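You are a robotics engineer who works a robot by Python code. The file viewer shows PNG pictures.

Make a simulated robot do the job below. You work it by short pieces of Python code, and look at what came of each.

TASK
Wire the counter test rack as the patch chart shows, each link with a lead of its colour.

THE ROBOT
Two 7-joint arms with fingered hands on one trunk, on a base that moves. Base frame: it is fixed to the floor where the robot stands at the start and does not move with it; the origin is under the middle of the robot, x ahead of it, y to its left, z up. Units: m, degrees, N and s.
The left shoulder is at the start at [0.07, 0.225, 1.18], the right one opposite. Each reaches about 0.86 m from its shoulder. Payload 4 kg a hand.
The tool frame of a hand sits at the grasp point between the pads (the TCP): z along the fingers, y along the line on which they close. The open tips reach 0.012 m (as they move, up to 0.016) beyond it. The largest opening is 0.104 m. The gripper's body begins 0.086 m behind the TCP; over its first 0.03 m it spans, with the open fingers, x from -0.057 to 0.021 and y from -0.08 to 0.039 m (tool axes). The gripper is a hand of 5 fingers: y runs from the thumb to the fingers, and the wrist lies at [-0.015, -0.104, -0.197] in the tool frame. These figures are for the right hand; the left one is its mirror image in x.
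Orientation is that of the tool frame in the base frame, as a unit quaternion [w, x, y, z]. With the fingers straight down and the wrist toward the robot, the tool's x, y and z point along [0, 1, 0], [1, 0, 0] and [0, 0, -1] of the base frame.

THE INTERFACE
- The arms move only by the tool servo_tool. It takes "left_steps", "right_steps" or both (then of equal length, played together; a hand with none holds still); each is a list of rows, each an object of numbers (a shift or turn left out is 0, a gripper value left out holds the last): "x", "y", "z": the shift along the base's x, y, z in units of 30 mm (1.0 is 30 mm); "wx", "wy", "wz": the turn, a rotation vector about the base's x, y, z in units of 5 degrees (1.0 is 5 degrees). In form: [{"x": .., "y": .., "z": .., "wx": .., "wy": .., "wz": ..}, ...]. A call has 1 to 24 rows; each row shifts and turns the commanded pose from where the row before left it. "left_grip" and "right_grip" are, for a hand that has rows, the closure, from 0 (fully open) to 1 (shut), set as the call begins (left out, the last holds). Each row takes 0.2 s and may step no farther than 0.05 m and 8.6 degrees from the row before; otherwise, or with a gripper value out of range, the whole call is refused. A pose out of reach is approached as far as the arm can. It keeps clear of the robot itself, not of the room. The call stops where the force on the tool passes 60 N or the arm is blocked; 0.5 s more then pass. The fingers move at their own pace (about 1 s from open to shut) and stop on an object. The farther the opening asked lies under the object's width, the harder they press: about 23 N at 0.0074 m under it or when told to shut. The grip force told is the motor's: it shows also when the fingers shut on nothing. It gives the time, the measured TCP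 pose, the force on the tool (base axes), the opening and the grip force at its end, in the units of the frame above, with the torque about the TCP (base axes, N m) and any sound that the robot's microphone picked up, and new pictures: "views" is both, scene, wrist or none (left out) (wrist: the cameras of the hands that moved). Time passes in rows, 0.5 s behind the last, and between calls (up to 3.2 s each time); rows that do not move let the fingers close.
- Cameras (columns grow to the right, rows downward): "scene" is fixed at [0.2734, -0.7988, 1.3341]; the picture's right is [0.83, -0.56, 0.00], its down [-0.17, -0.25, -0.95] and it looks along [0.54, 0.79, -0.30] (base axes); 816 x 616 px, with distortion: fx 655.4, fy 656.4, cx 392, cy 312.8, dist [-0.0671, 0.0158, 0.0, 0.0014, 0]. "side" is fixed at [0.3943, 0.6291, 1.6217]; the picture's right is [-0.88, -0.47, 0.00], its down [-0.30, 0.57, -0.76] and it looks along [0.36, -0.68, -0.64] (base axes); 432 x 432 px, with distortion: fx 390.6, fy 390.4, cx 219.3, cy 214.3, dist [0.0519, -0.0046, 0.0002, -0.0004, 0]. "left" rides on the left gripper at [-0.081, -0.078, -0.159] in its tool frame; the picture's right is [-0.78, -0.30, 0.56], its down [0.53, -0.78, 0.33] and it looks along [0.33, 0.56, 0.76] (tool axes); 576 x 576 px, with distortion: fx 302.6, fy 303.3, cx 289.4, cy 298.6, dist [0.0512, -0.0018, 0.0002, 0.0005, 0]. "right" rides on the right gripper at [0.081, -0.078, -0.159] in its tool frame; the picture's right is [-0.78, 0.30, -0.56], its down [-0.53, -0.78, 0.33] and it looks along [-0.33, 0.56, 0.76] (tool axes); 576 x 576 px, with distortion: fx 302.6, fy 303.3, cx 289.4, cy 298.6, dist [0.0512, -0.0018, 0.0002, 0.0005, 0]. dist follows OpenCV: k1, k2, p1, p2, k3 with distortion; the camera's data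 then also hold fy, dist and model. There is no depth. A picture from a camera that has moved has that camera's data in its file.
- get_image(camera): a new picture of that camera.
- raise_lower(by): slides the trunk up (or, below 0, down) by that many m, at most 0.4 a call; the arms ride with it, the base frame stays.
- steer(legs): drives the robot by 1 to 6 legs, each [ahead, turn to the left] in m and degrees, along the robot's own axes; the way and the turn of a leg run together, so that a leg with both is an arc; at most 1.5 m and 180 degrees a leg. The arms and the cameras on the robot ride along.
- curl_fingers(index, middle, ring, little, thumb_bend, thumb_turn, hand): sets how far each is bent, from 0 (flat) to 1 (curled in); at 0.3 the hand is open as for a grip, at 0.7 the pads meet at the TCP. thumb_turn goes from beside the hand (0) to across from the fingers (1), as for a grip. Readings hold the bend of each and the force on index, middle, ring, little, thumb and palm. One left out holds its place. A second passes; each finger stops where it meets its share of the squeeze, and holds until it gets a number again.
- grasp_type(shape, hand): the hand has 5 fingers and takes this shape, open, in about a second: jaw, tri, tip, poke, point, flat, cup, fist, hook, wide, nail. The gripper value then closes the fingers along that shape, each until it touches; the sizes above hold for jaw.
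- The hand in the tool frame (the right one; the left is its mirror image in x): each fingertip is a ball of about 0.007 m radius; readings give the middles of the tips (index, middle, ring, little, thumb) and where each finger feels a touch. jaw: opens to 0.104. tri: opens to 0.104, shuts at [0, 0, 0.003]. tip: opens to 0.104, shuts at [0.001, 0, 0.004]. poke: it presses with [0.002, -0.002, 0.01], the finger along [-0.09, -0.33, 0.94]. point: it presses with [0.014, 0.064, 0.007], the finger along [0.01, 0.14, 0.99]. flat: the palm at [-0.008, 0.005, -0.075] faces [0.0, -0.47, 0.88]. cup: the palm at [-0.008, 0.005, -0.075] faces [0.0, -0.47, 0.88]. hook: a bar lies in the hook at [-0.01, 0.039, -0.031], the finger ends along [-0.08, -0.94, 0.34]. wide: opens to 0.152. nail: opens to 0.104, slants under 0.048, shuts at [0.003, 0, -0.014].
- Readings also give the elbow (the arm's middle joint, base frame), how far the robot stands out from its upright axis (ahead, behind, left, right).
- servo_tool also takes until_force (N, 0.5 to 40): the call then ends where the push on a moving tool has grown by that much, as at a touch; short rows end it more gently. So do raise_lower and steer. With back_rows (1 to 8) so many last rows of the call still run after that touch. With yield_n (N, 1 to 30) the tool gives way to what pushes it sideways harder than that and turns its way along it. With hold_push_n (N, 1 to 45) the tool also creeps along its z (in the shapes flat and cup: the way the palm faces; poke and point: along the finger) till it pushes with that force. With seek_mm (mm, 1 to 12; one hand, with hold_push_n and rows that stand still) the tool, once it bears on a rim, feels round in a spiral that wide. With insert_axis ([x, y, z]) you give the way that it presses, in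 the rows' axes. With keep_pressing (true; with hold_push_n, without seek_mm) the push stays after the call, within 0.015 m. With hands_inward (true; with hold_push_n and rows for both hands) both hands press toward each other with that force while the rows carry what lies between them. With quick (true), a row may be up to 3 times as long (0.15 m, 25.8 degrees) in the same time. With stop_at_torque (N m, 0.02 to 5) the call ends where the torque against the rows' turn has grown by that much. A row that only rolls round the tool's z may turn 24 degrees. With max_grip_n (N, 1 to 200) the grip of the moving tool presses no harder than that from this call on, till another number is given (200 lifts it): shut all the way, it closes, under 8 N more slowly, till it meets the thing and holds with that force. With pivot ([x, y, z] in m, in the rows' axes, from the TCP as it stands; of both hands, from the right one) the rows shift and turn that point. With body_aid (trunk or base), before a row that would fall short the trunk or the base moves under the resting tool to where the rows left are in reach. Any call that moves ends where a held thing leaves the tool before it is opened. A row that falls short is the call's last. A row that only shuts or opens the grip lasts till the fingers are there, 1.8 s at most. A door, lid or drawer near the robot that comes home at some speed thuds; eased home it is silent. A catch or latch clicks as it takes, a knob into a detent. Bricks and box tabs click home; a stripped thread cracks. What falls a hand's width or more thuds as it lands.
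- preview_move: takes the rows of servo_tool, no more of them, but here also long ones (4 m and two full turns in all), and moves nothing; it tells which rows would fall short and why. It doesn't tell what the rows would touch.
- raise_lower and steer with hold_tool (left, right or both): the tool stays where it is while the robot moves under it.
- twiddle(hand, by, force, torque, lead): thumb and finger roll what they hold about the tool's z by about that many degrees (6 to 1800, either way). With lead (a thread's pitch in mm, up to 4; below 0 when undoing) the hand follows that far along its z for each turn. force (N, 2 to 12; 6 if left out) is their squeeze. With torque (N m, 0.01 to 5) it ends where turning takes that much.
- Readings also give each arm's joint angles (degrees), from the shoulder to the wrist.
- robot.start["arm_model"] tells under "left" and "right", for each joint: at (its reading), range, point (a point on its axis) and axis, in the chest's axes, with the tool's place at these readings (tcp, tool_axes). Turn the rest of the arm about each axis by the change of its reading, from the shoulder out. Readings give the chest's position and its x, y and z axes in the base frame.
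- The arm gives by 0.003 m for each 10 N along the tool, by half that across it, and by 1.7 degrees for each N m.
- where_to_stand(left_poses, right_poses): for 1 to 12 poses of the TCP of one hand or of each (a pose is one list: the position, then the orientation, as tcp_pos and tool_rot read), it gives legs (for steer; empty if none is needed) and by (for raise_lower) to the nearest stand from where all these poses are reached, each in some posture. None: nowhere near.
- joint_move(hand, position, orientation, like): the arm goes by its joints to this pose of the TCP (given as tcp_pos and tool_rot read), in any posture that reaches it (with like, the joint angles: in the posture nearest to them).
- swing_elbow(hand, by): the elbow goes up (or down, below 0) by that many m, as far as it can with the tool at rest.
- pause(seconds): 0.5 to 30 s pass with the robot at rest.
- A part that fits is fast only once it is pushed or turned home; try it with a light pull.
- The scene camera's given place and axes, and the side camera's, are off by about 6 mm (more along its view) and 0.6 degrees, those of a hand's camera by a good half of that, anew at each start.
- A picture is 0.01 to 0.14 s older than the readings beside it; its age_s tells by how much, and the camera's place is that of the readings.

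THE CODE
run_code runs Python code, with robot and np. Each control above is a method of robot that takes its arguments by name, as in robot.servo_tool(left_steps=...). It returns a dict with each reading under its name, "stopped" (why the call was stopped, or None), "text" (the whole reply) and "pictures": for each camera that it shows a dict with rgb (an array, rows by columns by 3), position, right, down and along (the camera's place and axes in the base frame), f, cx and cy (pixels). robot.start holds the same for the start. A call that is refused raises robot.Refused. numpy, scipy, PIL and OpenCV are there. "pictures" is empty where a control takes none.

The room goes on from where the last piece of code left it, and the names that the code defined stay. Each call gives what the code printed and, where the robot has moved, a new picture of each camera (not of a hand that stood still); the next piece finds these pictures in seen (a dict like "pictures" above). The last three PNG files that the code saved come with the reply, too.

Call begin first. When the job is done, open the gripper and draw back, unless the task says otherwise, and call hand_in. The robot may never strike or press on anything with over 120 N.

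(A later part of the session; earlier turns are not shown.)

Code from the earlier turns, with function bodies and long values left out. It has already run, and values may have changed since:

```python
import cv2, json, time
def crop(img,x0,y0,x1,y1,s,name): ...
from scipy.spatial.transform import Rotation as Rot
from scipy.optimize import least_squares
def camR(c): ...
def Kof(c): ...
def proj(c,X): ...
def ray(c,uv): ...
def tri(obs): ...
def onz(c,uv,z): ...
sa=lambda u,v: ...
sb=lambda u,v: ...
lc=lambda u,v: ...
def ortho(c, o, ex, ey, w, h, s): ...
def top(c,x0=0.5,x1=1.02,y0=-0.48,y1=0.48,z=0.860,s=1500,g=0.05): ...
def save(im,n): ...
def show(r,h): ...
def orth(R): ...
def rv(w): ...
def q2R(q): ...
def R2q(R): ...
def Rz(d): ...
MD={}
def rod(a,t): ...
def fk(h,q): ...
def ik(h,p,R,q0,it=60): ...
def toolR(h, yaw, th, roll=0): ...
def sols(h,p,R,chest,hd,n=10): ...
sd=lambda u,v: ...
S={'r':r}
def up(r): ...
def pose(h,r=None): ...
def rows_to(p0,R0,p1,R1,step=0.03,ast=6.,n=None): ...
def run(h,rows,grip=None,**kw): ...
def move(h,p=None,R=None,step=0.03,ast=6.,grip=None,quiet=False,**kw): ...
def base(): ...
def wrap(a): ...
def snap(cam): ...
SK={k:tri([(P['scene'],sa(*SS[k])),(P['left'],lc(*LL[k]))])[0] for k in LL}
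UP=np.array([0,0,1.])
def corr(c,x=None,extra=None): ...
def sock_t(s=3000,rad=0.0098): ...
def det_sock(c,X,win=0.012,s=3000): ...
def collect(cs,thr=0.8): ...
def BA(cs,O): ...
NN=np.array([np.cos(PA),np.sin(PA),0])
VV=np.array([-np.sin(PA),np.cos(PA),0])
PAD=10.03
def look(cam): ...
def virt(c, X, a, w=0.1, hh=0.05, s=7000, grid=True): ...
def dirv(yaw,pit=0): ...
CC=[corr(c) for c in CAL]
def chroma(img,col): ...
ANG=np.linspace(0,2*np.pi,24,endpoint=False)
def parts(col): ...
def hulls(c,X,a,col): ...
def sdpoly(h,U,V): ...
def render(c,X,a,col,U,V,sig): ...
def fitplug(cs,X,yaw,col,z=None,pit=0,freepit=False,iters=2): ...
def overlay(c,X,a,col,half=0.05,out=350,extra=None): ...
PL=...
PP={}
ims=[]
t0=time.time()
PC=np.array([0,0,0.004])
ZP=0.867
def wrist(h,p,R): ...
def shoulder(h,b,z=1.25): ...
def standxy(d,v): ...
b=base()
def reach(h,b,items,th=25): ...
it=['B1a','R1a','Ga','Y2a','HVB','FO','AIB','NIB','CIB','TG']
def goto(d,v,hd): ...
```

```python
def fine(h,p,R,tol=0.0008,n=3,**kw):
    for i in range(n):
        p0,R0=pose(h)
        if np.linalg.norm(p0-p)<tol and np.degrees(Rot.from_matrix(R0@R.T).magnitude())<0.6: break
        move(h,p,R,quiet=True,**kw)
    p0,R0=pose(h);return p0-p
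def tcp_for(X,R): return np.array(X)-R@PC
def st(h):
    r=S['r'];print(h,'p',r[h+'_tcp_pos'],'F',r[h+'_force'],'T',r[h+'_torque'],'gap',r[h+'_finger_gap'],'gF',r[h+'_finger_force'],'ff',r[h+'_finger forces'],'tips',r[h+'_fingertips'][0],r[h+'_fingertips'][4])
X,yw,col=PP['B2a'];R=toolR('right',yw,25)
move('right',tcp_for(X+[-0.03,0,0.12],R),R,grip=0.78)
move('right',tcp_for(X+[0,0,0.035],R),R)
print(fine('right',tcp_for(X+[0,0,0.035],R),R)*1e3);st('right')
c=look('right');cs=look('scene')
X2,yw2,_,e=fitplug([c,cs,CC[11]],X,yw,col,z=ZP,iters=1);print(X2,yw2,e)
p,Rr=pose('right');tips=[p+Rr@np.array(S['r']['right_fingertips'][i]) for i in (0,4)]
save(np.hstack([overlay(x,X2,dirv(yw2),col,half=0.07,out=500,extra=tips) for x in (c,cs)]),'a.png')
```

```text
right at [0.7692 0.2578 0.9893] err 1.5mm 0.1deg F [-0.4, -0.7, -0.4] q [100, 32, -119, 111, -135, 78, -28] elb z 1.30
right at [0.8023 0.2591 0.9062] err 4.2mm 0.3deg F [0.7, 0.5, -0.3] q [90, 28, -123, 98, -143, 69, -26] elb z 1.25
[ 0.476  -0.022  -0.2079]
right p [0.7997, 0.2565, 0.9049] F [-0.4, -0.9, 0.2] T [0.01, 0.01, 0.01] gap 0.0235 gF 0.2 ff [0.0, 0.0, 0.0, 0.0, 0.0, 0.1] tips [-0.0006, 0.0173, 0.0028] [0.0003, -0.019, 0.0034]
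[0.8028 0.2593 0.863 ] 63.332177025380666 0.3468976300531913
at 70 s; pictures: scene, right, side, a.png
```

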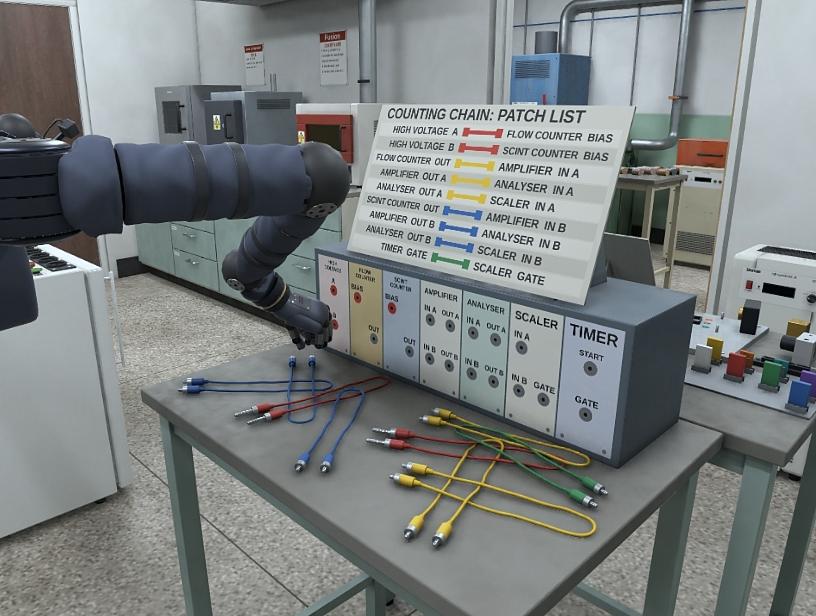

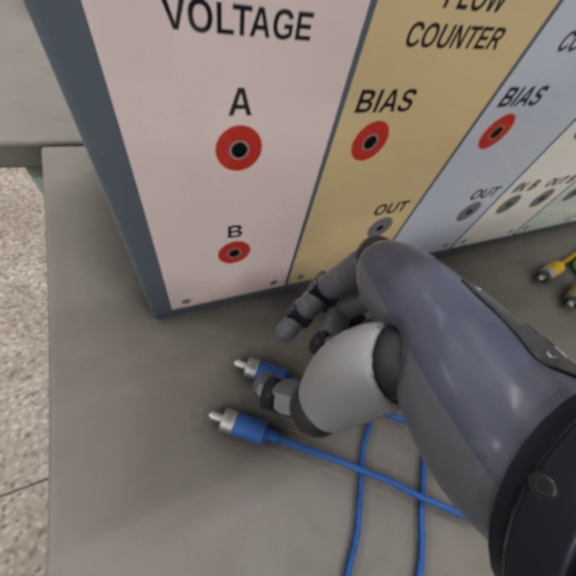

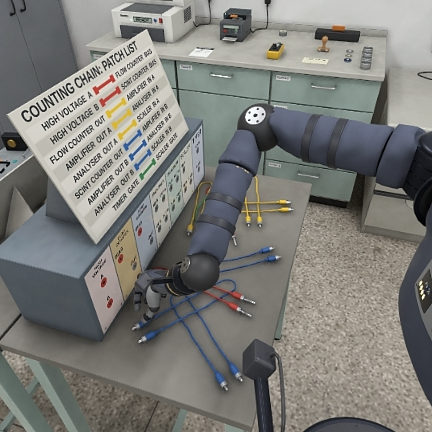

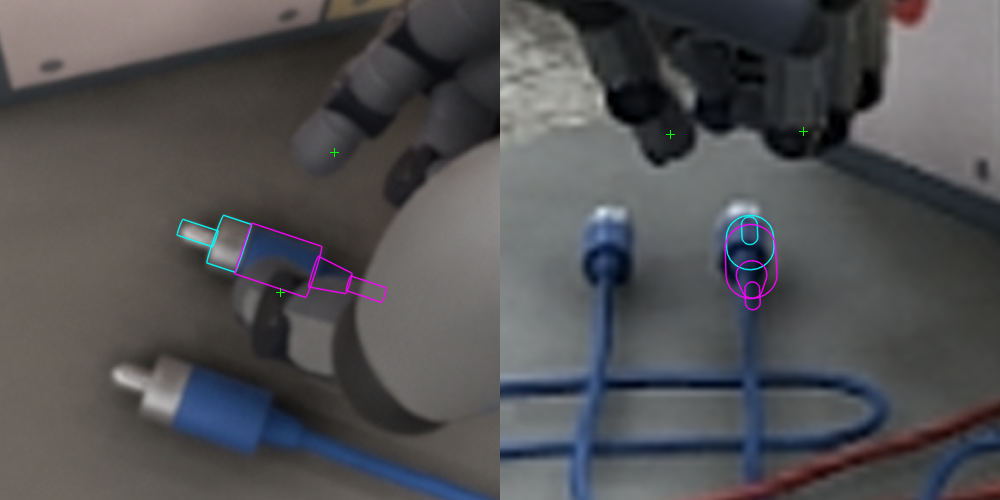

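```python
X,yw,col=PP['B2a'];R=toolR('right',yw,25)
move('right',tcp_for(X+[0,0,0.008],R),R,step=0.01);print(fine('right',tcp_for(X+[0,0,0.008],R),R)*1e3);st('right')
r=run('right',[{'z':-0.0015/0.03}]*8,until_force=2.5);st('right');print(r['text'][-400:])
p,Rr=pose('right');print('pinch',p+Rr@PC)
c=look('right');cs=look('scene');cd=look('side')
save(np.hstack([overlay(x,X,dirv(yw),col,half=0.07,out=450) for x in (c,cs,cd)]),'a.png')
```

```text
right at [0.7959 0.2568 0.8798] err 3.7mm 0.2deg F [-0.8, -0.1, -0.3] q [87, 27, -124, 97, -147, 69, -23] elb z 1.23
[-0.724   0.778   0.0921]
right p [0.7985, 0.2573, 0.8782] F [0.5, 0.6, 0.0] T [-0.02, -0.01, 0.03] gap 0.0235 gF 0.1 ff [0.0, 0.0, 0.0, 0.1, 0.2, 0.1] tips [-0.0006, 0.0173, 0.0028] [0.0003, -0.019, 0.0034]
STOPPED: stopped in row 5 (right hand): the force on the tool changed by as much as was asked; the commanded pose now lies on the row's line, as far along as the tool got
right p [0.7984, 0.2556, 0.8732] F [0.6, -0.1, 0.6] T [-0.02, 0.0, 0.01] gap 0.0235 gF 0.1 ff [0.1, 0.0, 0.1, 0.0, 0.3, 0.0] tips [-0.0006, 0.0173, 0.0028] [0.0003, -0.019, 0.0034]
n, up): [-0.755, 0.185]
robot x, y, heading: [0.1818, 0.1616, 22.6]
stands out: [0.631, 0.27, 0.603, 0.436]
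chest position: [0.1849, 0.161, 1.2596]
chest axes: [[0.9247, 0.3807, -0.0001], [-0.3807, 0.9247, -0.0001], [0.0001, 0.0001, 1.0]]
stopped in row 5 (right hand): the force on the tool changed by as much as was asked; the commanded pose now lies on the row's line, as far along as the tool got
pinch [0.7992 0.257  0.8696]
at 74 s; pictures: scene, right, side, a.png
```

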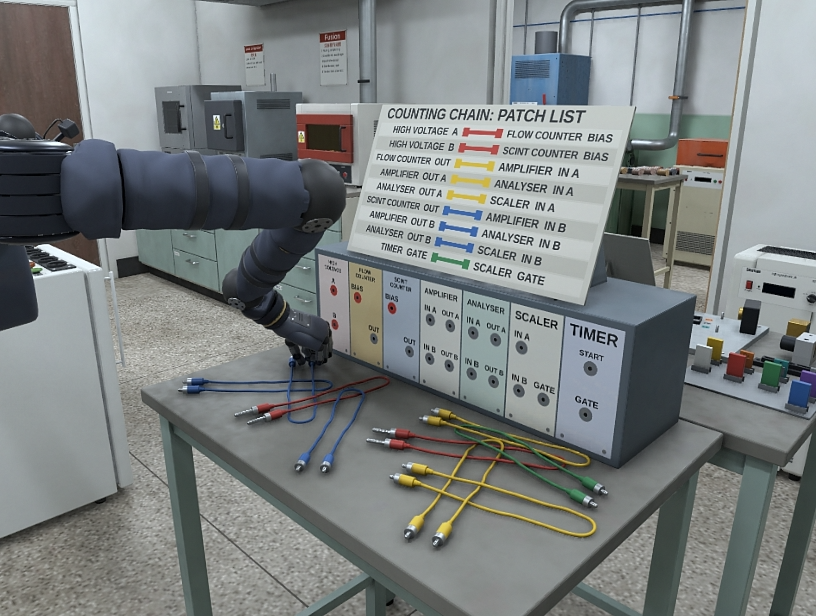

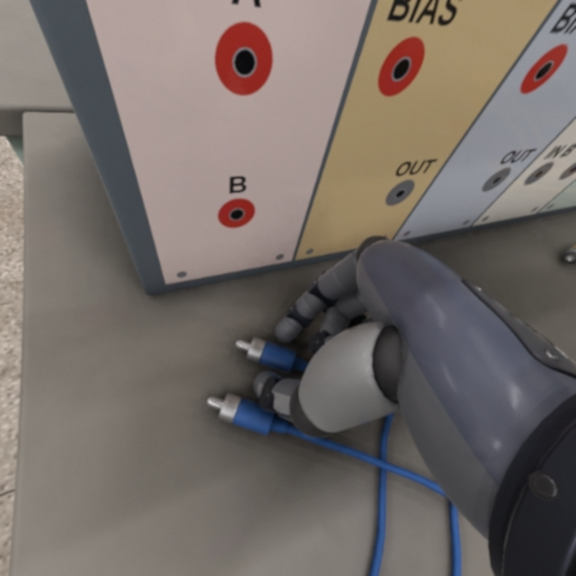

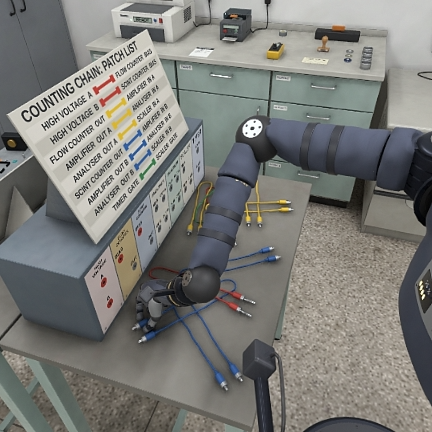

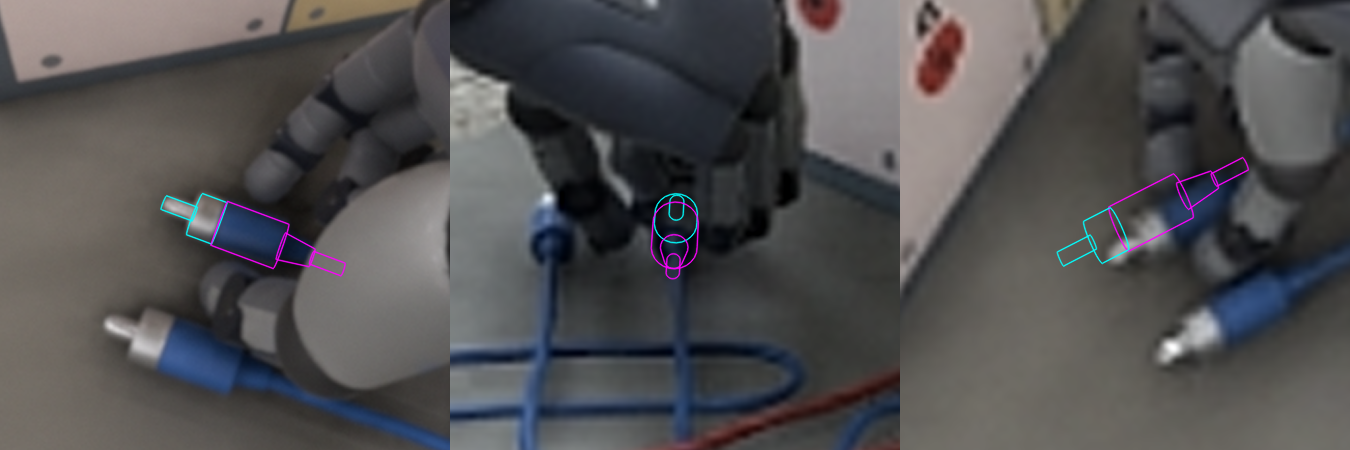

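```python
def meanF(h,n=3):
    r=run(h,[{}]*n);return np.array(r[h+'_mean force'])
for i in range(5):
    r=run('right',[{'z':-0.0008/0.03},{},{},{}]);p,Rr=pose('right')
    print((p+Rr@PC),r['right_mean force'],r['right_torque'],r['right_finger forces'],[ (k,r[k]) for k in r if 'touch' in k])
    if r['right_mean force'][2]>2.5: break
```

```text
[0.7991 0.2569 0.8693] [-0.19, -0.04, 1.9] [0.05, 0.03, -0.01] [0.1, 0.0, 0.1, 0.0, 2.1, 0.0] [('right_touch', [None, None, None, None, [-0.005, -0.0212, 0.0114]])]
[0.7997 0.2583 0.8683] [-0.09, 0.4, 2.69] [0.05, 0.06, 0.0] [0.1, 0.0, 0.1, 0.1, 2.8, 0.1] [('right_touch', [None, None, None, None, [-0.005, -0.021, 0.011]])]
at 76 s; pictures: scene, side
```

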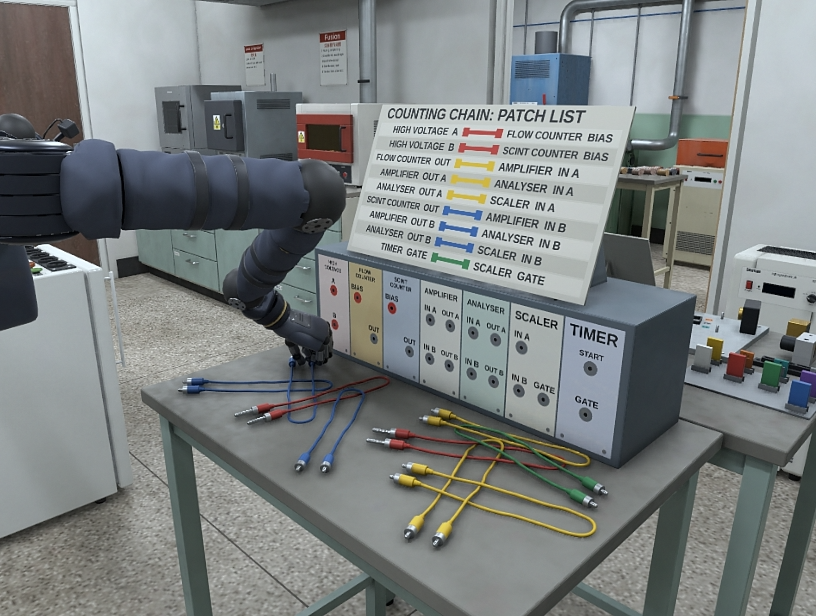

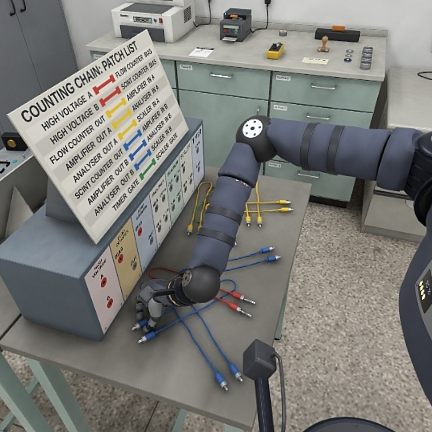

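```python
r=run('right',[{}]*4,grip=1.0);st('right');print(r.get('right_touch'),r.get('right_mean force'))
c1=look('right')
r=run('right',[{'z':0.005/0.03}]*4+[{'z':0.01/0.03}]*4+[{}]*2);st('right');print(r.get('right_touch'),r.get('right_mean force'))
c=look('right');cs=look('scene');cd=look('side')
p,Rr=pose('right');Xh=p+Rr@PC
save(np.hstack([overlay(c1,X,dirv(yw),col,half=0.05,out=450)]+[overlay(x,Xh-[0,0,0.002],dirv(yw),col,half=0.05,out=450) for x in (c,cs)]),'a.png')
```

```text
right p [0.7986, 0.257, 0.8719] F [-0.1, 0.2, 3.0] T [-0.03, 0.02, 0.02] gap 0.0065 gF 23.4 ff [21.3, 0.0, 0.0, 0.0, 21.9, 0.1] tips [0.001, 0.0099, 0.0038] [0.0018, -0.0116, 0.0032]
[[0.0011, 0.0062, 0.0051], None, None, None, [0.0006, -0.0078, 0.0047]] [-0.52, 0.62, 3.04]
right p [0.7987, 0.2566, 0.9317] F [-0.5, -0.3, 0.2] T [0.01, 0.02, -0.02] gap 0.0077 gF 10.2 ff [9.7, 0.1, 0.0, 0.0, 8.9, 0.1] tips [0.001, 0.01, 0.0034] [0.0018, -0.0116, 0.0032]
[[-0.0005, 0.0054, 0.0052], None, None, None, [0.0004, -0.0077, 0.0056]] [-0.01, 0.05, 0.18]
at 81 s; pictures: scene, right, side, a.png
```

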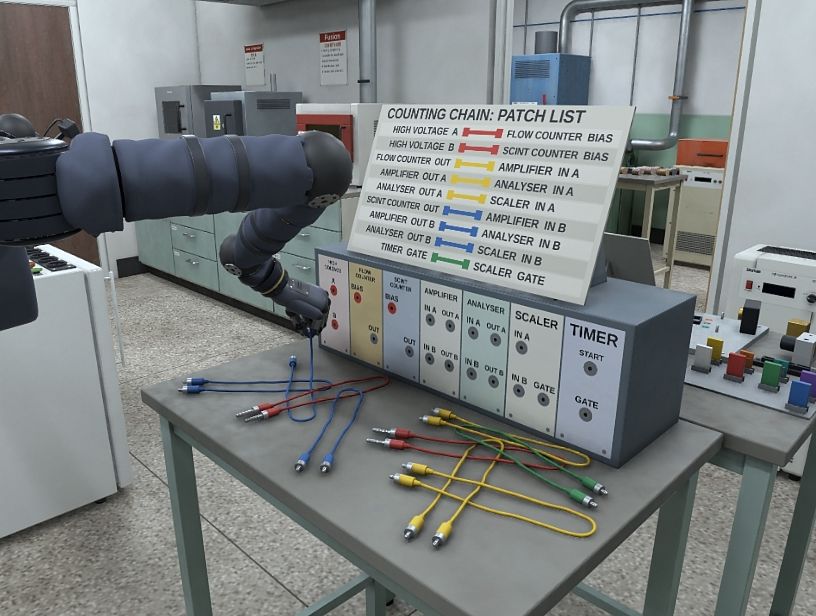

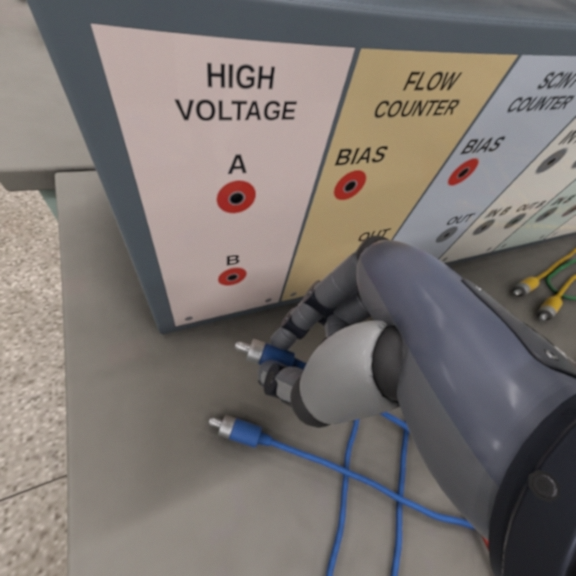

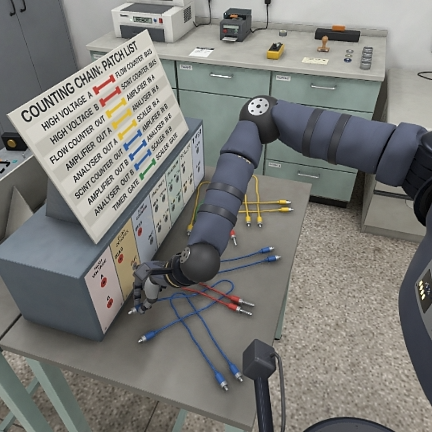

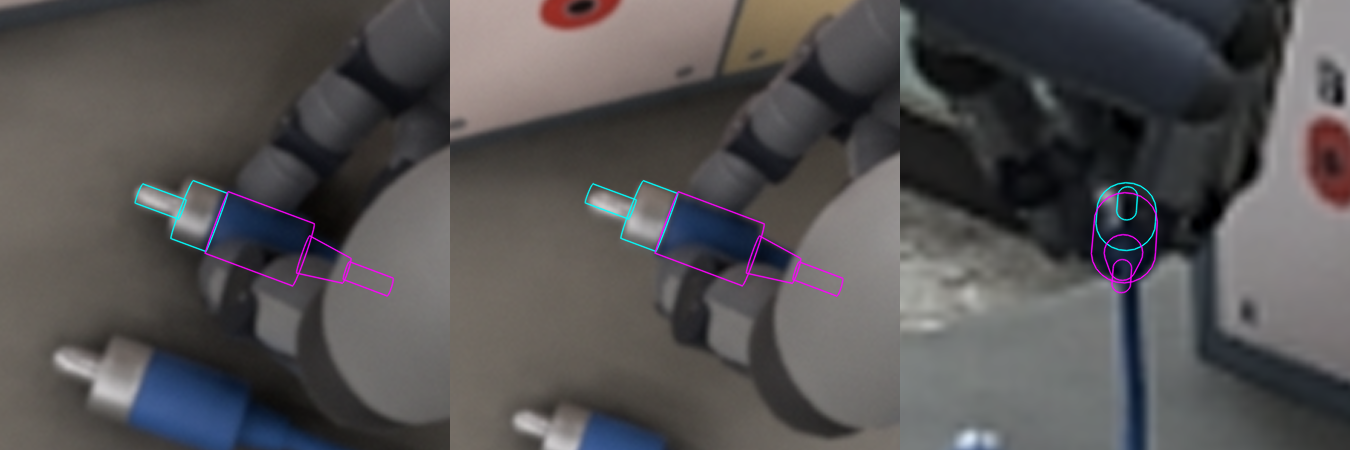

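```python
HOLD={}
p,Rr=pose('right')
HOLD['right']=dict(X=Rr.T@(np.array([0,0,-0.002]))+PC,a=toolR('right',0,25).T@np.array([1.,0,0]),col='blue')
HOLD['right']['X'][1]=-0.001
def held(h,r=None):
    p,R=pose(h,r);return p+R@HOLD[h]['X'],R@HOLD[h]['a']
def alignR(h,Rn,a_des):
    a=Rn@HOLD[h]['a'];w=np.cross(a,a_des);s=np.linalg.norm(w)
    return Rn if s<1e-9 else rv(w/s*np.arctan2(s,a@a_des))@Rn
def pinlen(col): return 0.048 if col=='red' else 0.028
def prepose(h,k,gap,th=25,roll=0):
    R=alignR(h,toolR(h,PAD,th,roll),NN);return SK[k]-NN*(pinlen(HOLD[h]['col'])+gap)-R@HOLD[h]['X'],R
pp,Rp=prepose('right','AIB',0.012)
move('right',[0.80,0.15,0.95],toolR('right',35,25),step=0.02,ast=4)
move('right',pp-NN*0.03,Rp,step=0.02,ast=4)
move('right',pp,Rp,step=0.01);print(fine('right',pp,Rp)*1e3);st('right')
c=look('right');cs=look('scene');cd=look('side');Xh,ah=held('right')
save(np.hstack([overlay(x,Xh,ah,col,half=0.04,out=500,extra=[SK['AIB']]) for x in (c,cs,cd)]),'a.png')
```

```text
right at [0.7993 0.1476 0.9494] err 2.6mm 0.2deg F [0.1, 0.3, 0.6] q [95, 38, -122, 109, -133, 87, -13] elb z 1.27
right at [0.8387 0.016  0.9317] err 1.2mm 0.4deg F [0.2, 0.1, 0.2] q [92, 49, -121, 101, -129, 90, -7] elb z 1.26
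right at [0.8676 0.0194 0.929 ] err 2.3mm 0.5deg F [0.6, -0.2, -0.7] q [92, 47, -120, 94, -127, 87, -11] elb z 1.25
STOPPED: stopped in row 1 (right hand): the held thing left the tool; the commanded pose is now the measured one
[-0.2047  0.4012  0.5715]
right p [0.8673, 0.0211, 0.9315] F [0.3, 0.4, 0.0] T [0.01, 0.03, 0.0] gap 0.0001 gF 8.7 ff [0.0, 0.0, 0.0, 0.0, 0.0, 0.1] tips [0.0022, 0.0065, 0.0046] [0.0, -0.0072, 0.0029]
at 89 s; pictures: scene, right, side, a.png
```

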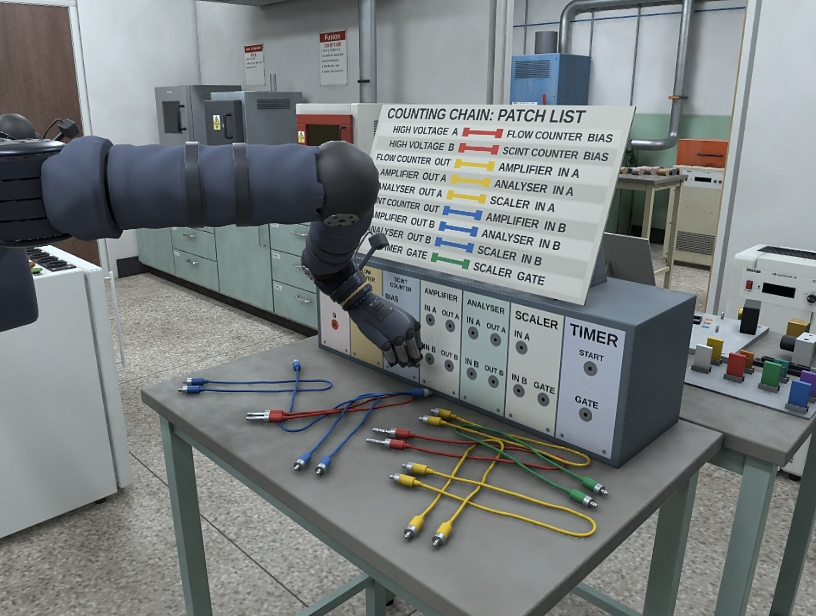

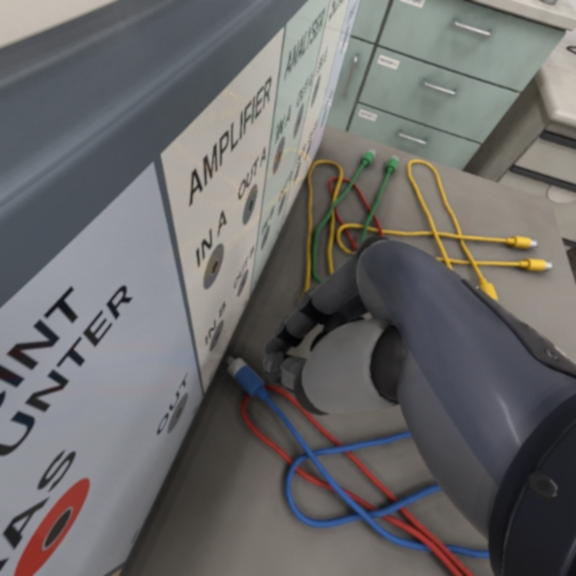

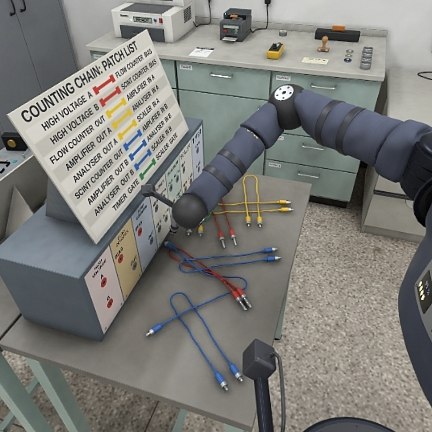

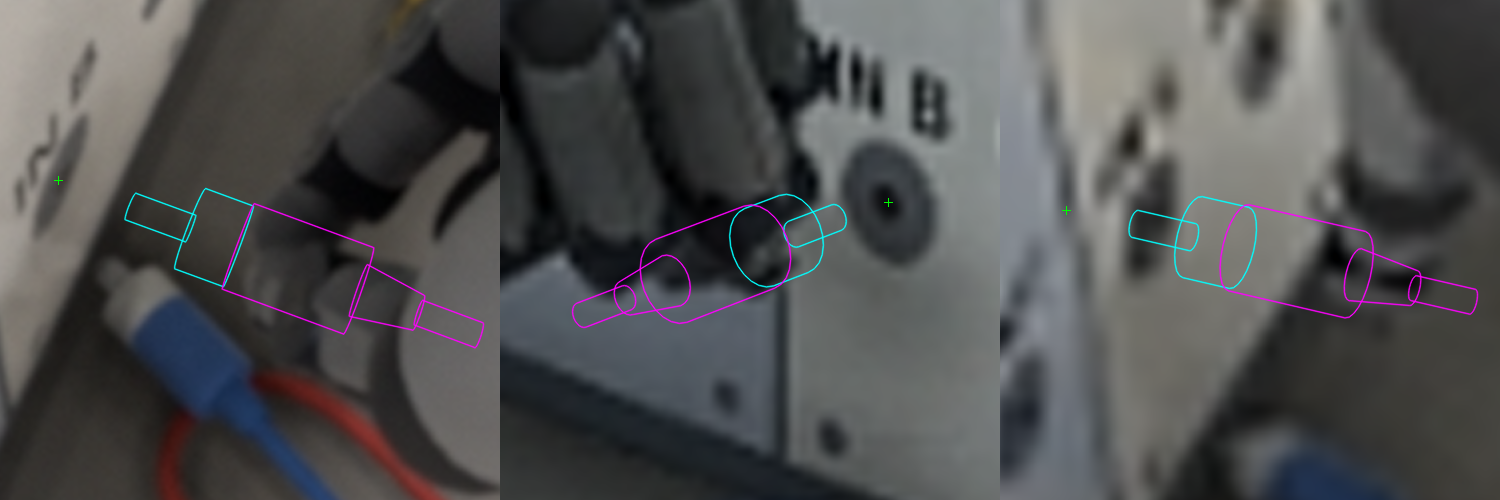

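```python
p,Rr=pose('right')
move('right',p-NN*0.06+UP*0.04,Rr,grip=0.78)
R=toolR('right',61,25)
move('right',tcp_for([0.70,0.25,0.96],R),R)
c=look('right');cs=look('scene')
X,yw,_,e=fitplug([c,cs],[0.776,0.27,ZP],58,'blue',z=ZP);print(X,yw,e);PP['B2b']=(X,yw,'blue')
save(np.hstack([overlay(x,X,dirv(yw),'blue',out=350) for x in (c,cs)]),'a.png')
def tl(h):
    r=S['r'];t=r.get(h+'_touch') or [None]*5;f=lambda v:'--' if v is None else np.round(np.array(v)*1e3,1).tolist()
    print('t %.1f gap %.1f gF %.1f'%(r['time_s'],r[h+'_finger_gap']*1e3,r[h+'_finger_force']),'ff',r[h+'_finger forces'][:5],'F',r.get(h+'_mean force',r[h+'_force']),'tips',f(r[h+'_fingertips'][0]),f(r[h+'_fingertips'][4]),'touch',[f(v) for i,v in enumerate(t) if v is not None or i in(0,4)])
```

```text
right at [0.8074 0.0117 0.9721] err 1.5mm 0.1deg F [-0.1, -0.3, 0.2] q [97, 53, -120, 111, -127, 97, -6] elb z 1.27
right at [0.7005 0.2483 0.9633] err 1.4mm 0.3deg F [0.3, 0.6, -0.2] q [96, 29, -120, 121, -139, 87, -17] elb z 1.28
[0.7653 0.255  0.8669] 67.36688122260554 0.09688326400763607
at 92 s; pictures: scene, right, side, a.png
```

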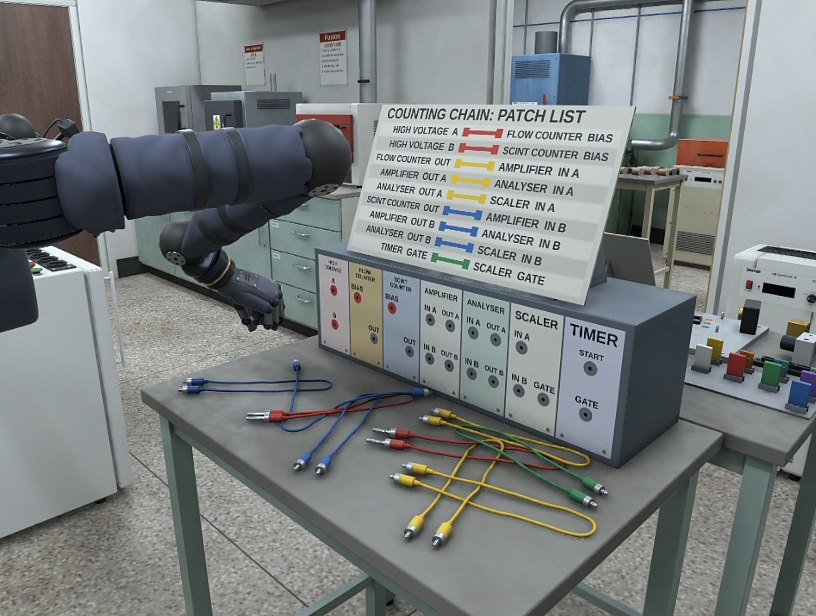

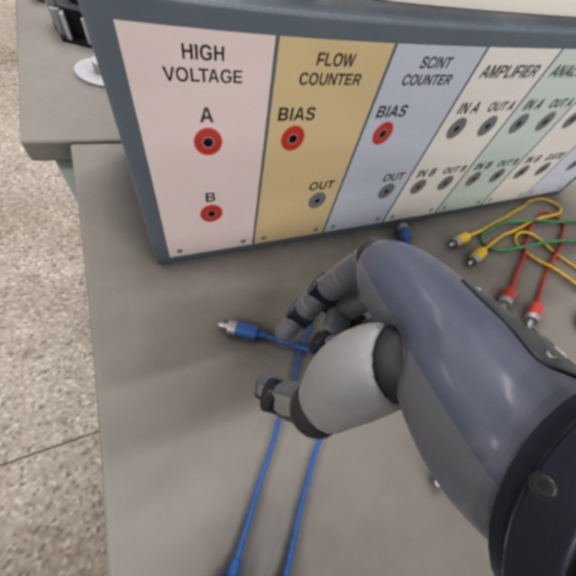

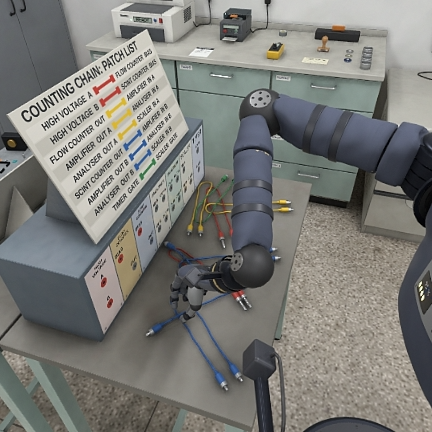

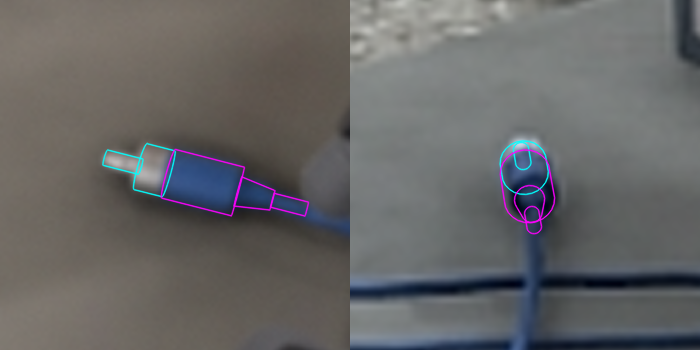

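```python
def camT(h):
    # camera in the tool frame (corrected), averaged
    c=look(h);p,R=pose(h);return R.T@(c['position']-p),camR(c)@R,c
up(robot.pause(seconds=0.5))
CT={h:camT(h) for h in ('left','right')}
for h in CT: print(h,CT[h][0],CT[h][1][2])
def handpts(h,p,R):
    m=np.array([1 if h=='right' else -1,1,1])
    L=[((0,.02,.004),.01),((0,-.02,.004),.01),((0,.035,-.04),.012),((-.025,.03,-.04),.014),((-.048,.025,-.045),.012),((-.048,0,-.045),.012),((.01,.02,-.09),.02),((-.045,.015,-.09),.02),((0,-.045,-.05),.016),((0,-.05,-.09),.025),((-.015,-.04,-.13),.045),((-.015,-.104,-.197),.05),((.081,-.078,-.159),.025)]
    return np.array([p+R@(np.array(a)*m) for a,_ in L]),np.array([b for _,b in L])
def dv(X):
    X=np.atleast_2d(X)-SK['AOB'];return -X@NN,X@VV
print('table corners d,v',dv([[0.497,0.335,0],[0.625,-0.43,0]]),'rack',dv([[0.858,0.335,0],[0.975,-0.315,0]]))
def clear(Xs,rs):
    d,v=dv(Xs);z=np.atleast_2d(Xs)[:,2]
    def box(d0,d1,v0,v1,z0,z1,d=d): return np.linalg.norm(np.c_[np.maximum(0,np.maximum(d0-d,d-d1)),np.maximum(0,np.maximum(v0-v,v-v1)),np.maximum(0,np.maximum(z0-z,z-z1))],axis=1)
    t=box(-0.3,0.36,-0.465,0.425,0,0.86);rk=box(-0.25,0,-0.315,0.36,0.86,1.06);ch=box(-0.1,0,-0.26,0.27,1.06,1.36,d=d+0.009+np.clip(z-1.06,0,0.3)*0.36)
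    return (np.minimum(t,np.minimum(rk,ch))-rs)
def chestnow():
    r=S['r'];A=np.array(r['chest axes']);return np.array(r['chest position']),np.degrees(np.arctan2(A[0][1],A[0][0]))
def armpts(h,q=None):
    ch,hd=chestnow();q=S['r'][h+'_joint angles'] if q is None else q
    p,R,pts,_=fk(h,q);T=lambda x:Rz(hd)@x+ch;p=T(p);R=Rz(hd)@R;sh,el,wr=T(pts[1]),T(pts[3]),T(pts[5])
    A,rr=handpts(h,p,R);L=[sh+(el-sh)*t for t in (.5,.75,1)]+[el+(wr-el)*t for t in (.25,.5,.75)]
    return np.vstack([A,L]),np.r_[rr,[.07,.07,.07,.06,.055,.05]]
def observer(h,target,cpos,n=150,avoid=None,minc=0.03,top=5,pix=None):
    ch,hd=chestnow();tc,Rc,c=CT[h];out=[];d=np.array(target)-cpos;d/=np.linalg.norm(d)
    pix=pix or [(288,140),(400,150),(450,280),(450,420),(180,130),(370,260)]
    for uv in pix:
        u=uv if h=='left' else (576-uv[0],uv[1])
        dc=Rc.T@(camR(c)@ray(c,np.array(u,float)))
        w=np.cross(dc,d);R0=rv(w/np.linalg.norm(w)*np.arctan2(np.linalg.norm(w),dc@d))
        for ang in range(0,360,15):
            R=rv(d*np.radians(ang))@R0;p=cpos-R@tc;A,rr=handpts(h,p,R)
            if clear(A,rr).min()<minc: continue
            D=np.linalg.norm(A[11]-shoulder(h,np.r_[ch[:2],hd],ch[2]))
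            if not 0.27<D<0.61: continue
            for q,e in sols(h,p,R,ch,hd,4):
                A,rr=armpts(h,q);cl=clear(A,rr).min()
                if avoid is not None: cl=min(cl,(np.linalg.norm(A[:,None]-avoid[0][None],axis=2)-rr[:,None]-avoid[1][None]).min())
                mg=np.minimum(q-MD[h]['rg'][:,0],MD[h]['rg'][:,1]-q).min()
                if cl>minc: out.append((abs(q-np.array(S['r'][h+'_joint angles'])).sum()-3*min(mg,25),p,R,q,cl,uv))
    out.sort(key=lambda t:t[0])
    for o in out[:top]: print('%.0f'%o[0],o[1],np.round(o[3]),'clear %.3f'%o[4],o[5])
    return out
X,yw,_=PP['B2b'];R=toolR('right',yw,20);t0=time.time()
OB=observer('left',X,np.array([0.82,0.49,0.93]),avoid=handpts('right',tcp_for(X,R),R));print(time.time()-t0,S['r']['left_joint angles'])
```

```text
left [-0.0776 -0.0771 -0.1553] [0.3254 0.5588 0.7628]
right [ 0.078  -0.0748 -0.1542] [-0.3404  0.5569  0.7576]
table corners d,v (array([0.3519, 0.3591]), array([ 0.4169, -0.3587])) rack (array([-0.0036, -0.0056]), array([ 0.354 , -0.3064]))
0.03382253646850586 [103.3, 75.3, -93.7, 142.3, 62.1, -74.7, 97.8]
at 93 s; pictures: scene, side
```

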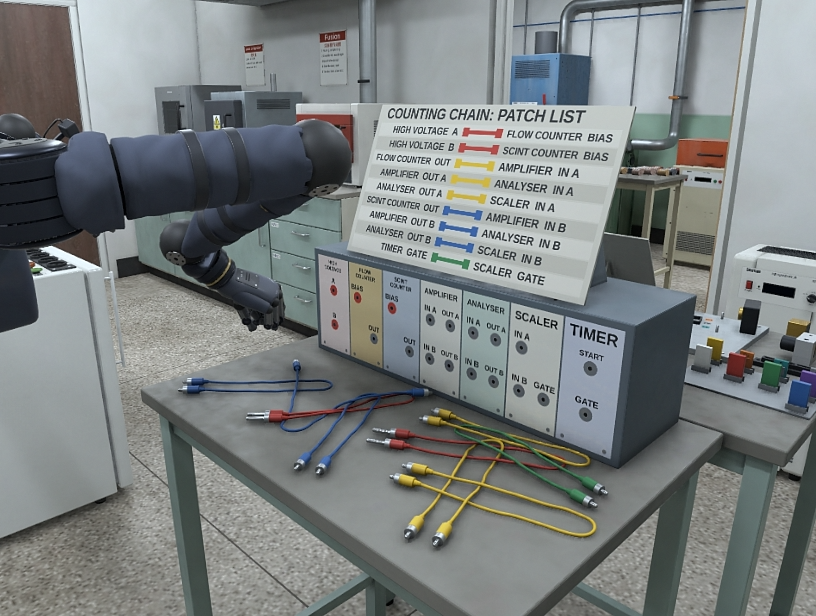

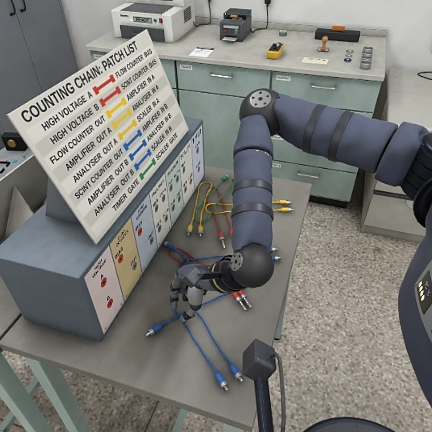

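```python
h='right';X,yw,_=PP['B2b'];R=toolR(h,yw,22);a=dirv(yw)
Xg=X-a*0.001
move(h,tcp_for(Xg+[0,0,0.03],R),R,quiet=True);move(h,tcp_for(Xg+[0,0,0.008],R),R,quiet=True);print(fine(h,tcp_for(Xg+[0,0,0.008],R),R)*1e3)
r=run(h,[{'z':-0.0015/0.03}]*8,until_force=3);p,Rr=pose(h);print('pinch',p+Rr@PC);tl(h)
r=run(h,[{'z':-0.001/0.03},{},{},{}]);tl(h)
r=run(h,[{}]*5,grip=1.0,max_grip_n=5);tl(h)
r=run(h,[{}]*5);tl(h)
r=run(h,[{'z':0.004/0.03}]*3+[{}]*2);tl(h)
for i in range(3): r=run(h,[{}]*15);tl(h)
for F in (8,12,18):
    r=run(h,[{}]*6,grip=1.0,max_grip_n=F);tl(h)
    if r['stopped']: break
    r=run(h,[{}]*10);tl(h)
    if r['stopped']: break
```

```text
[ 0.0882 -0.3124 -0.585 ]
STOPPED: stopped in row 6 (right hand): the force on the tool changed by as much as was asked; the commanded pose now lies on the row's line, as far along as the tool got
pinch [0.7649 0.2544 0.8684]
t 96.7 gap 22.3 gF 0.1 ff [0.0, 0.0, 0.0, 0.0, 0.3] F [0.6, -0.1, 1.6] tips [-0.5, 18.5, 3.4] [0.4, -19.4, 2.4] touch ['--', '--']
t 97.9 gap 19.6 gF 0.1 ff [0.0, 0.0, 0.0, 0.0, 3.7] F [-0.26, -0.46, 2.49] tips [-0.5, 18.5, 3.4] [-0.8, -19.2, 3.9] touch ['--', [-5.7, -20.7, 12.1]]
t 99.7 gap 7.5 gF 4.8 ff [5.5, 0.0, 0.0, 0.1, 8.2] F [-0.77, 0.05, 3.2] tips [1.6, 10.6, 4.2] [1.1, -12.3, 3.2] touch [[-0.9, 7.2, 5.3], [-1.4, -9.6, 7.2]]
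t 100.8 gap 7.5 gF 5.0 ff [5.4, 0.1, 0.0, 0.0, 8.2] F [-0.73, 0.13, 3.19] tips [1.6, 10.6, 4.2] [1.1, -12.3, 3.2] touch [[-0.8, 6.9, 5.0], [-1.4, -9.5, 6.8]]
t 101.9 gap 4.8 gF 3.2 ff [3.5, 0.0, 0.1, 0.0, 3.7] F [-0.04, 0.09, 0.17] tips [1.1, 12.1, 5.2] [0.9, -12.3, 4.1] touch [[-0.5, 6.5, 6.5], [0.2, -7.8, 4.9]]
t 105.0 gap 6.3 gF 3.1 ff [3.6, 0.0, 0.0, 0.1, 3.7] F [0.05, 0.01, -0.11] tips [1.1, 12.1, 5.2] [1.0, -13.6, 2.2] touch [[0.4, 6.9, 6.2], [1.4, -6.8, 4.3]]
t 108.1 gap 7.3 gF 2.7 ff [3.6, 0.1, 0.0, 0.0, 3.6] F [0.18, -0.05, -0.14] tips [1.1, 12.1, 5.2] [1.0, -13.6, 2.2] touch [[-0.9, 7.4, 4.9], [1.4, -7.2, 5.1]]
t 111.2 gap 7.3 gF 3.5 ff [3.6, 0.0, 0.0, 0.0, 3.7] F [0.03, -0.09, -0.15] tips [1.1, 12.1, 5.2] [1.0, -13.6, 2.2] touch [[-0.4, 6.6, 5.5], [0.5, -6.3, 5.1]]
t 112.5 gap 7.3 gF 3.6 ff [3.9, 0.0, 0.0, 0.0, 3.8] F [-0.15, -0.16, -0.18] tips [1.0, 12.1, 4.1] [1.0, -13.6, 2.2] touch [[0.2, 6.6, 4.8], [0.5, -7.1, 5.8]]
t 114.6 gap 7.3 gF 3.7 ff [3.9, 0.0, 0.0, 0.0, 3.8] F [-0.17, 0.15, -0.23] tips [1.0, 12.1, 4.1] [1.0, -13.6, 2.2] touch [[-0.2, 6.9, 5.2], [1.2, -7.1, 5.6]]
t 115.9 gap 6.0 gF 5.0 ff [5.1, 0.0, 0.0, 0.0, 5.3] F [0.02, 0.05, -0.14] tips [0.6, 11.4, 3.9] [0.6, -12.0, 3.8] touch [[-0.3, 6.8, 5.9], [1.3, -7.8, 5.0]]
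t 118.0 gap 6.0 gF 5.0 ff [5.0, 0.1, 0.0, 0.0, 5.2] F [0.17, -0.01, -0.09] tips [0.6, 11.4, 3.9] [0.6, -12.0, 3.8] touch [[0.3, 7.1, 6.0], [1.2, -7.4, 4.9]]
t 119.3 gap 6.4 gF 8.3 ff [8.0, 0.1, 0.1, 0.0, 8.5] F [0.41, 0.15, -0.28] tips [0.6, 11.4, 3.9] [1.5, -11.2, 2.8] touch [[0.6, 5.6, 5.3], [1.2, -6.9, 4.5]]
t 121.4 gap 6.4 gF 8.0 ff [8.0, 0.0, 0.0, 0.0, 8.5] F [-0.09, 0.06, -0.09] tips [0.6, 11.4, 3.9] [1.5, -11.2, 2.8] touch [[0.4, 6.3, 4.4], [1.1, -7.2, 5.1]]
at 121 s; pictures: scene, right, side
```

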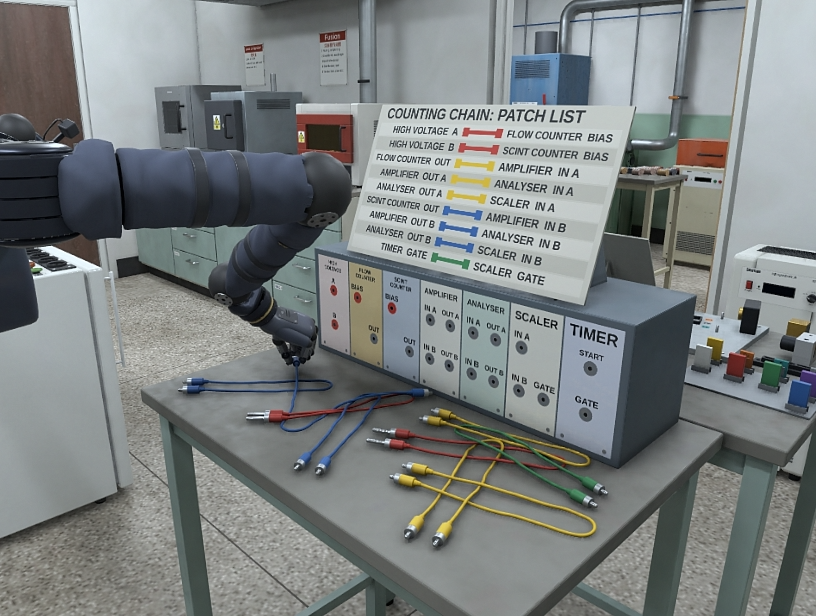

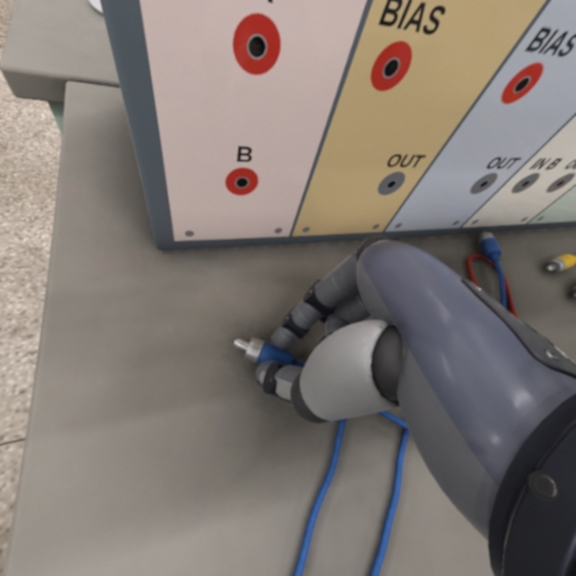

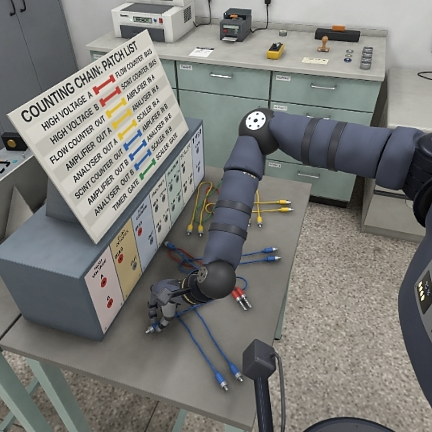

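```python
def owncrop(h,c=None,k=7,txt=''):
    c=c or snap(h);x0=222 if h=='right' else 270
    im=cv2.resize(np.ascontiguousarray(c['rgb'][318:388,x0:x0+86]),None,fx=k,fy=k,interpolation=cv2.INTER_CUBIC)
    im=np.clip(im.astype(float)*1.4,0,255).astype(np.uint8)
    for g in range(0,im.shape[1],10*k): 
        for gg in range(0,im.shape[0],10*k): cv2.drawMarker(im,(g,gg),(0,255,0),0,5,1)
    cv2.putText(im,txt,(4,16),0,0.55,(255,255,0),1);return im
ims=[owncrop(h,k=4,txt='%.0f'%S['r']['time_s'])]
for i in range(3):
    r=up(robot.pause(seconds=8));tl(h);ims.append(owncrop(h,k=4,txt='%.0f'%r['time_s']))
    if r['stopped']: break
if not r['stopped']:
    r=run(h,[{}]*5,grip=1.0,max_grip_n=200);tl(h);ims.append(owncrop(h,k=4,txt='full %.0f'%r['time_s']))
    for i in range(3):
        r=up(robot.pause(seconds=4));tl(h);ims.append(owncrop(h,k=4,txt='%.0f'%r['time_s']))
while len(ims)%4: ims.append(ims[0]*0)
save(np.vstack([np.hstack(ims[i:i+4]) for i in range(0,len(ims),4)]),'a.png')
```

```text
t 129.4 gap 6.4 gF 7.7 ff [8.0, 0.0, 0.0, 0.0, 8.4] F [0.03, 0.03, -0.22] tips [0.6, 11.4, 3.9] [1.5, -11.2, 2.8] touch [[-0.5, 5.8, 5.5], [1.7, -6.8, 4.9]]
t 137.4 gap 5.9 gF 8.3 ff [7.3, 0.0, 0.0, 0.0, 7.5] F [0.09, 0.0, -0.1] tips [0.6, 11.4, 3.9] [1.5, -11.2, 2.8] touch [[-0.4, 6.5, 6.4], [-0.3, -7.0, 5.4]]
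t 145.4 gap 5.9 gF 8.4 ff [7.4, 0.0, 0.1, 0.0, 7.7] F [0.07, 0.05, -0.13] tips [0.6, 11.4, 3.9] [1.5, -11.2, 2.8] touch [[0.3, 6.5, 6.4], [0.3, -7.0, 4.3]]
t 146.5 gap 5.5 gF 10.4 ff [9.3, 0.0, 0.0, 0.1, 9.9] F [0.18, 0.17, -0.09] tips [1.9, 11.1, 4.0] [0.9, -11.5, 4.4] touch [[0.9, 7.2, 5.3], [0.9, -7.1, 5.5]]
t 150.5 gap 5.5 gF 10.4 ff [9.3, 0.0, 0.0, 0.0, 9.9] F [0.01, -0.1, -0.17] tips [1.9, 11.1, 4.0] [0.9, -11.5, 4.4] touch [[1.0, 7.1, 4.3], [1.0, -7.1, 4.4]]
t 154.5 gap 6.2 gF 10.3 ff [9.5, 0.0, 0.0, 0.0, 9.8] F [-0.26, -0.07, -0.17] tips [1.9, 11.1, 4.0] [1.6, -11.1, 3.1] touch [[0.8, 7.0, 5.2], [1.6, -6.5, 4.7]]
t 158.5 gap 6.2 gF 10.4 ff [9.6, 0.0, 0.1, 0.0, 9.9] F [-0.05, -0.01, -0.12] tips [1.9, 11.1, 4.0] [1.6, -11.1, 3.1] touch [[1.0, 7.1, 5.0], [1.3, -7.3, 4.8]]
at 159 s; pictures: scene, side, a.png
```

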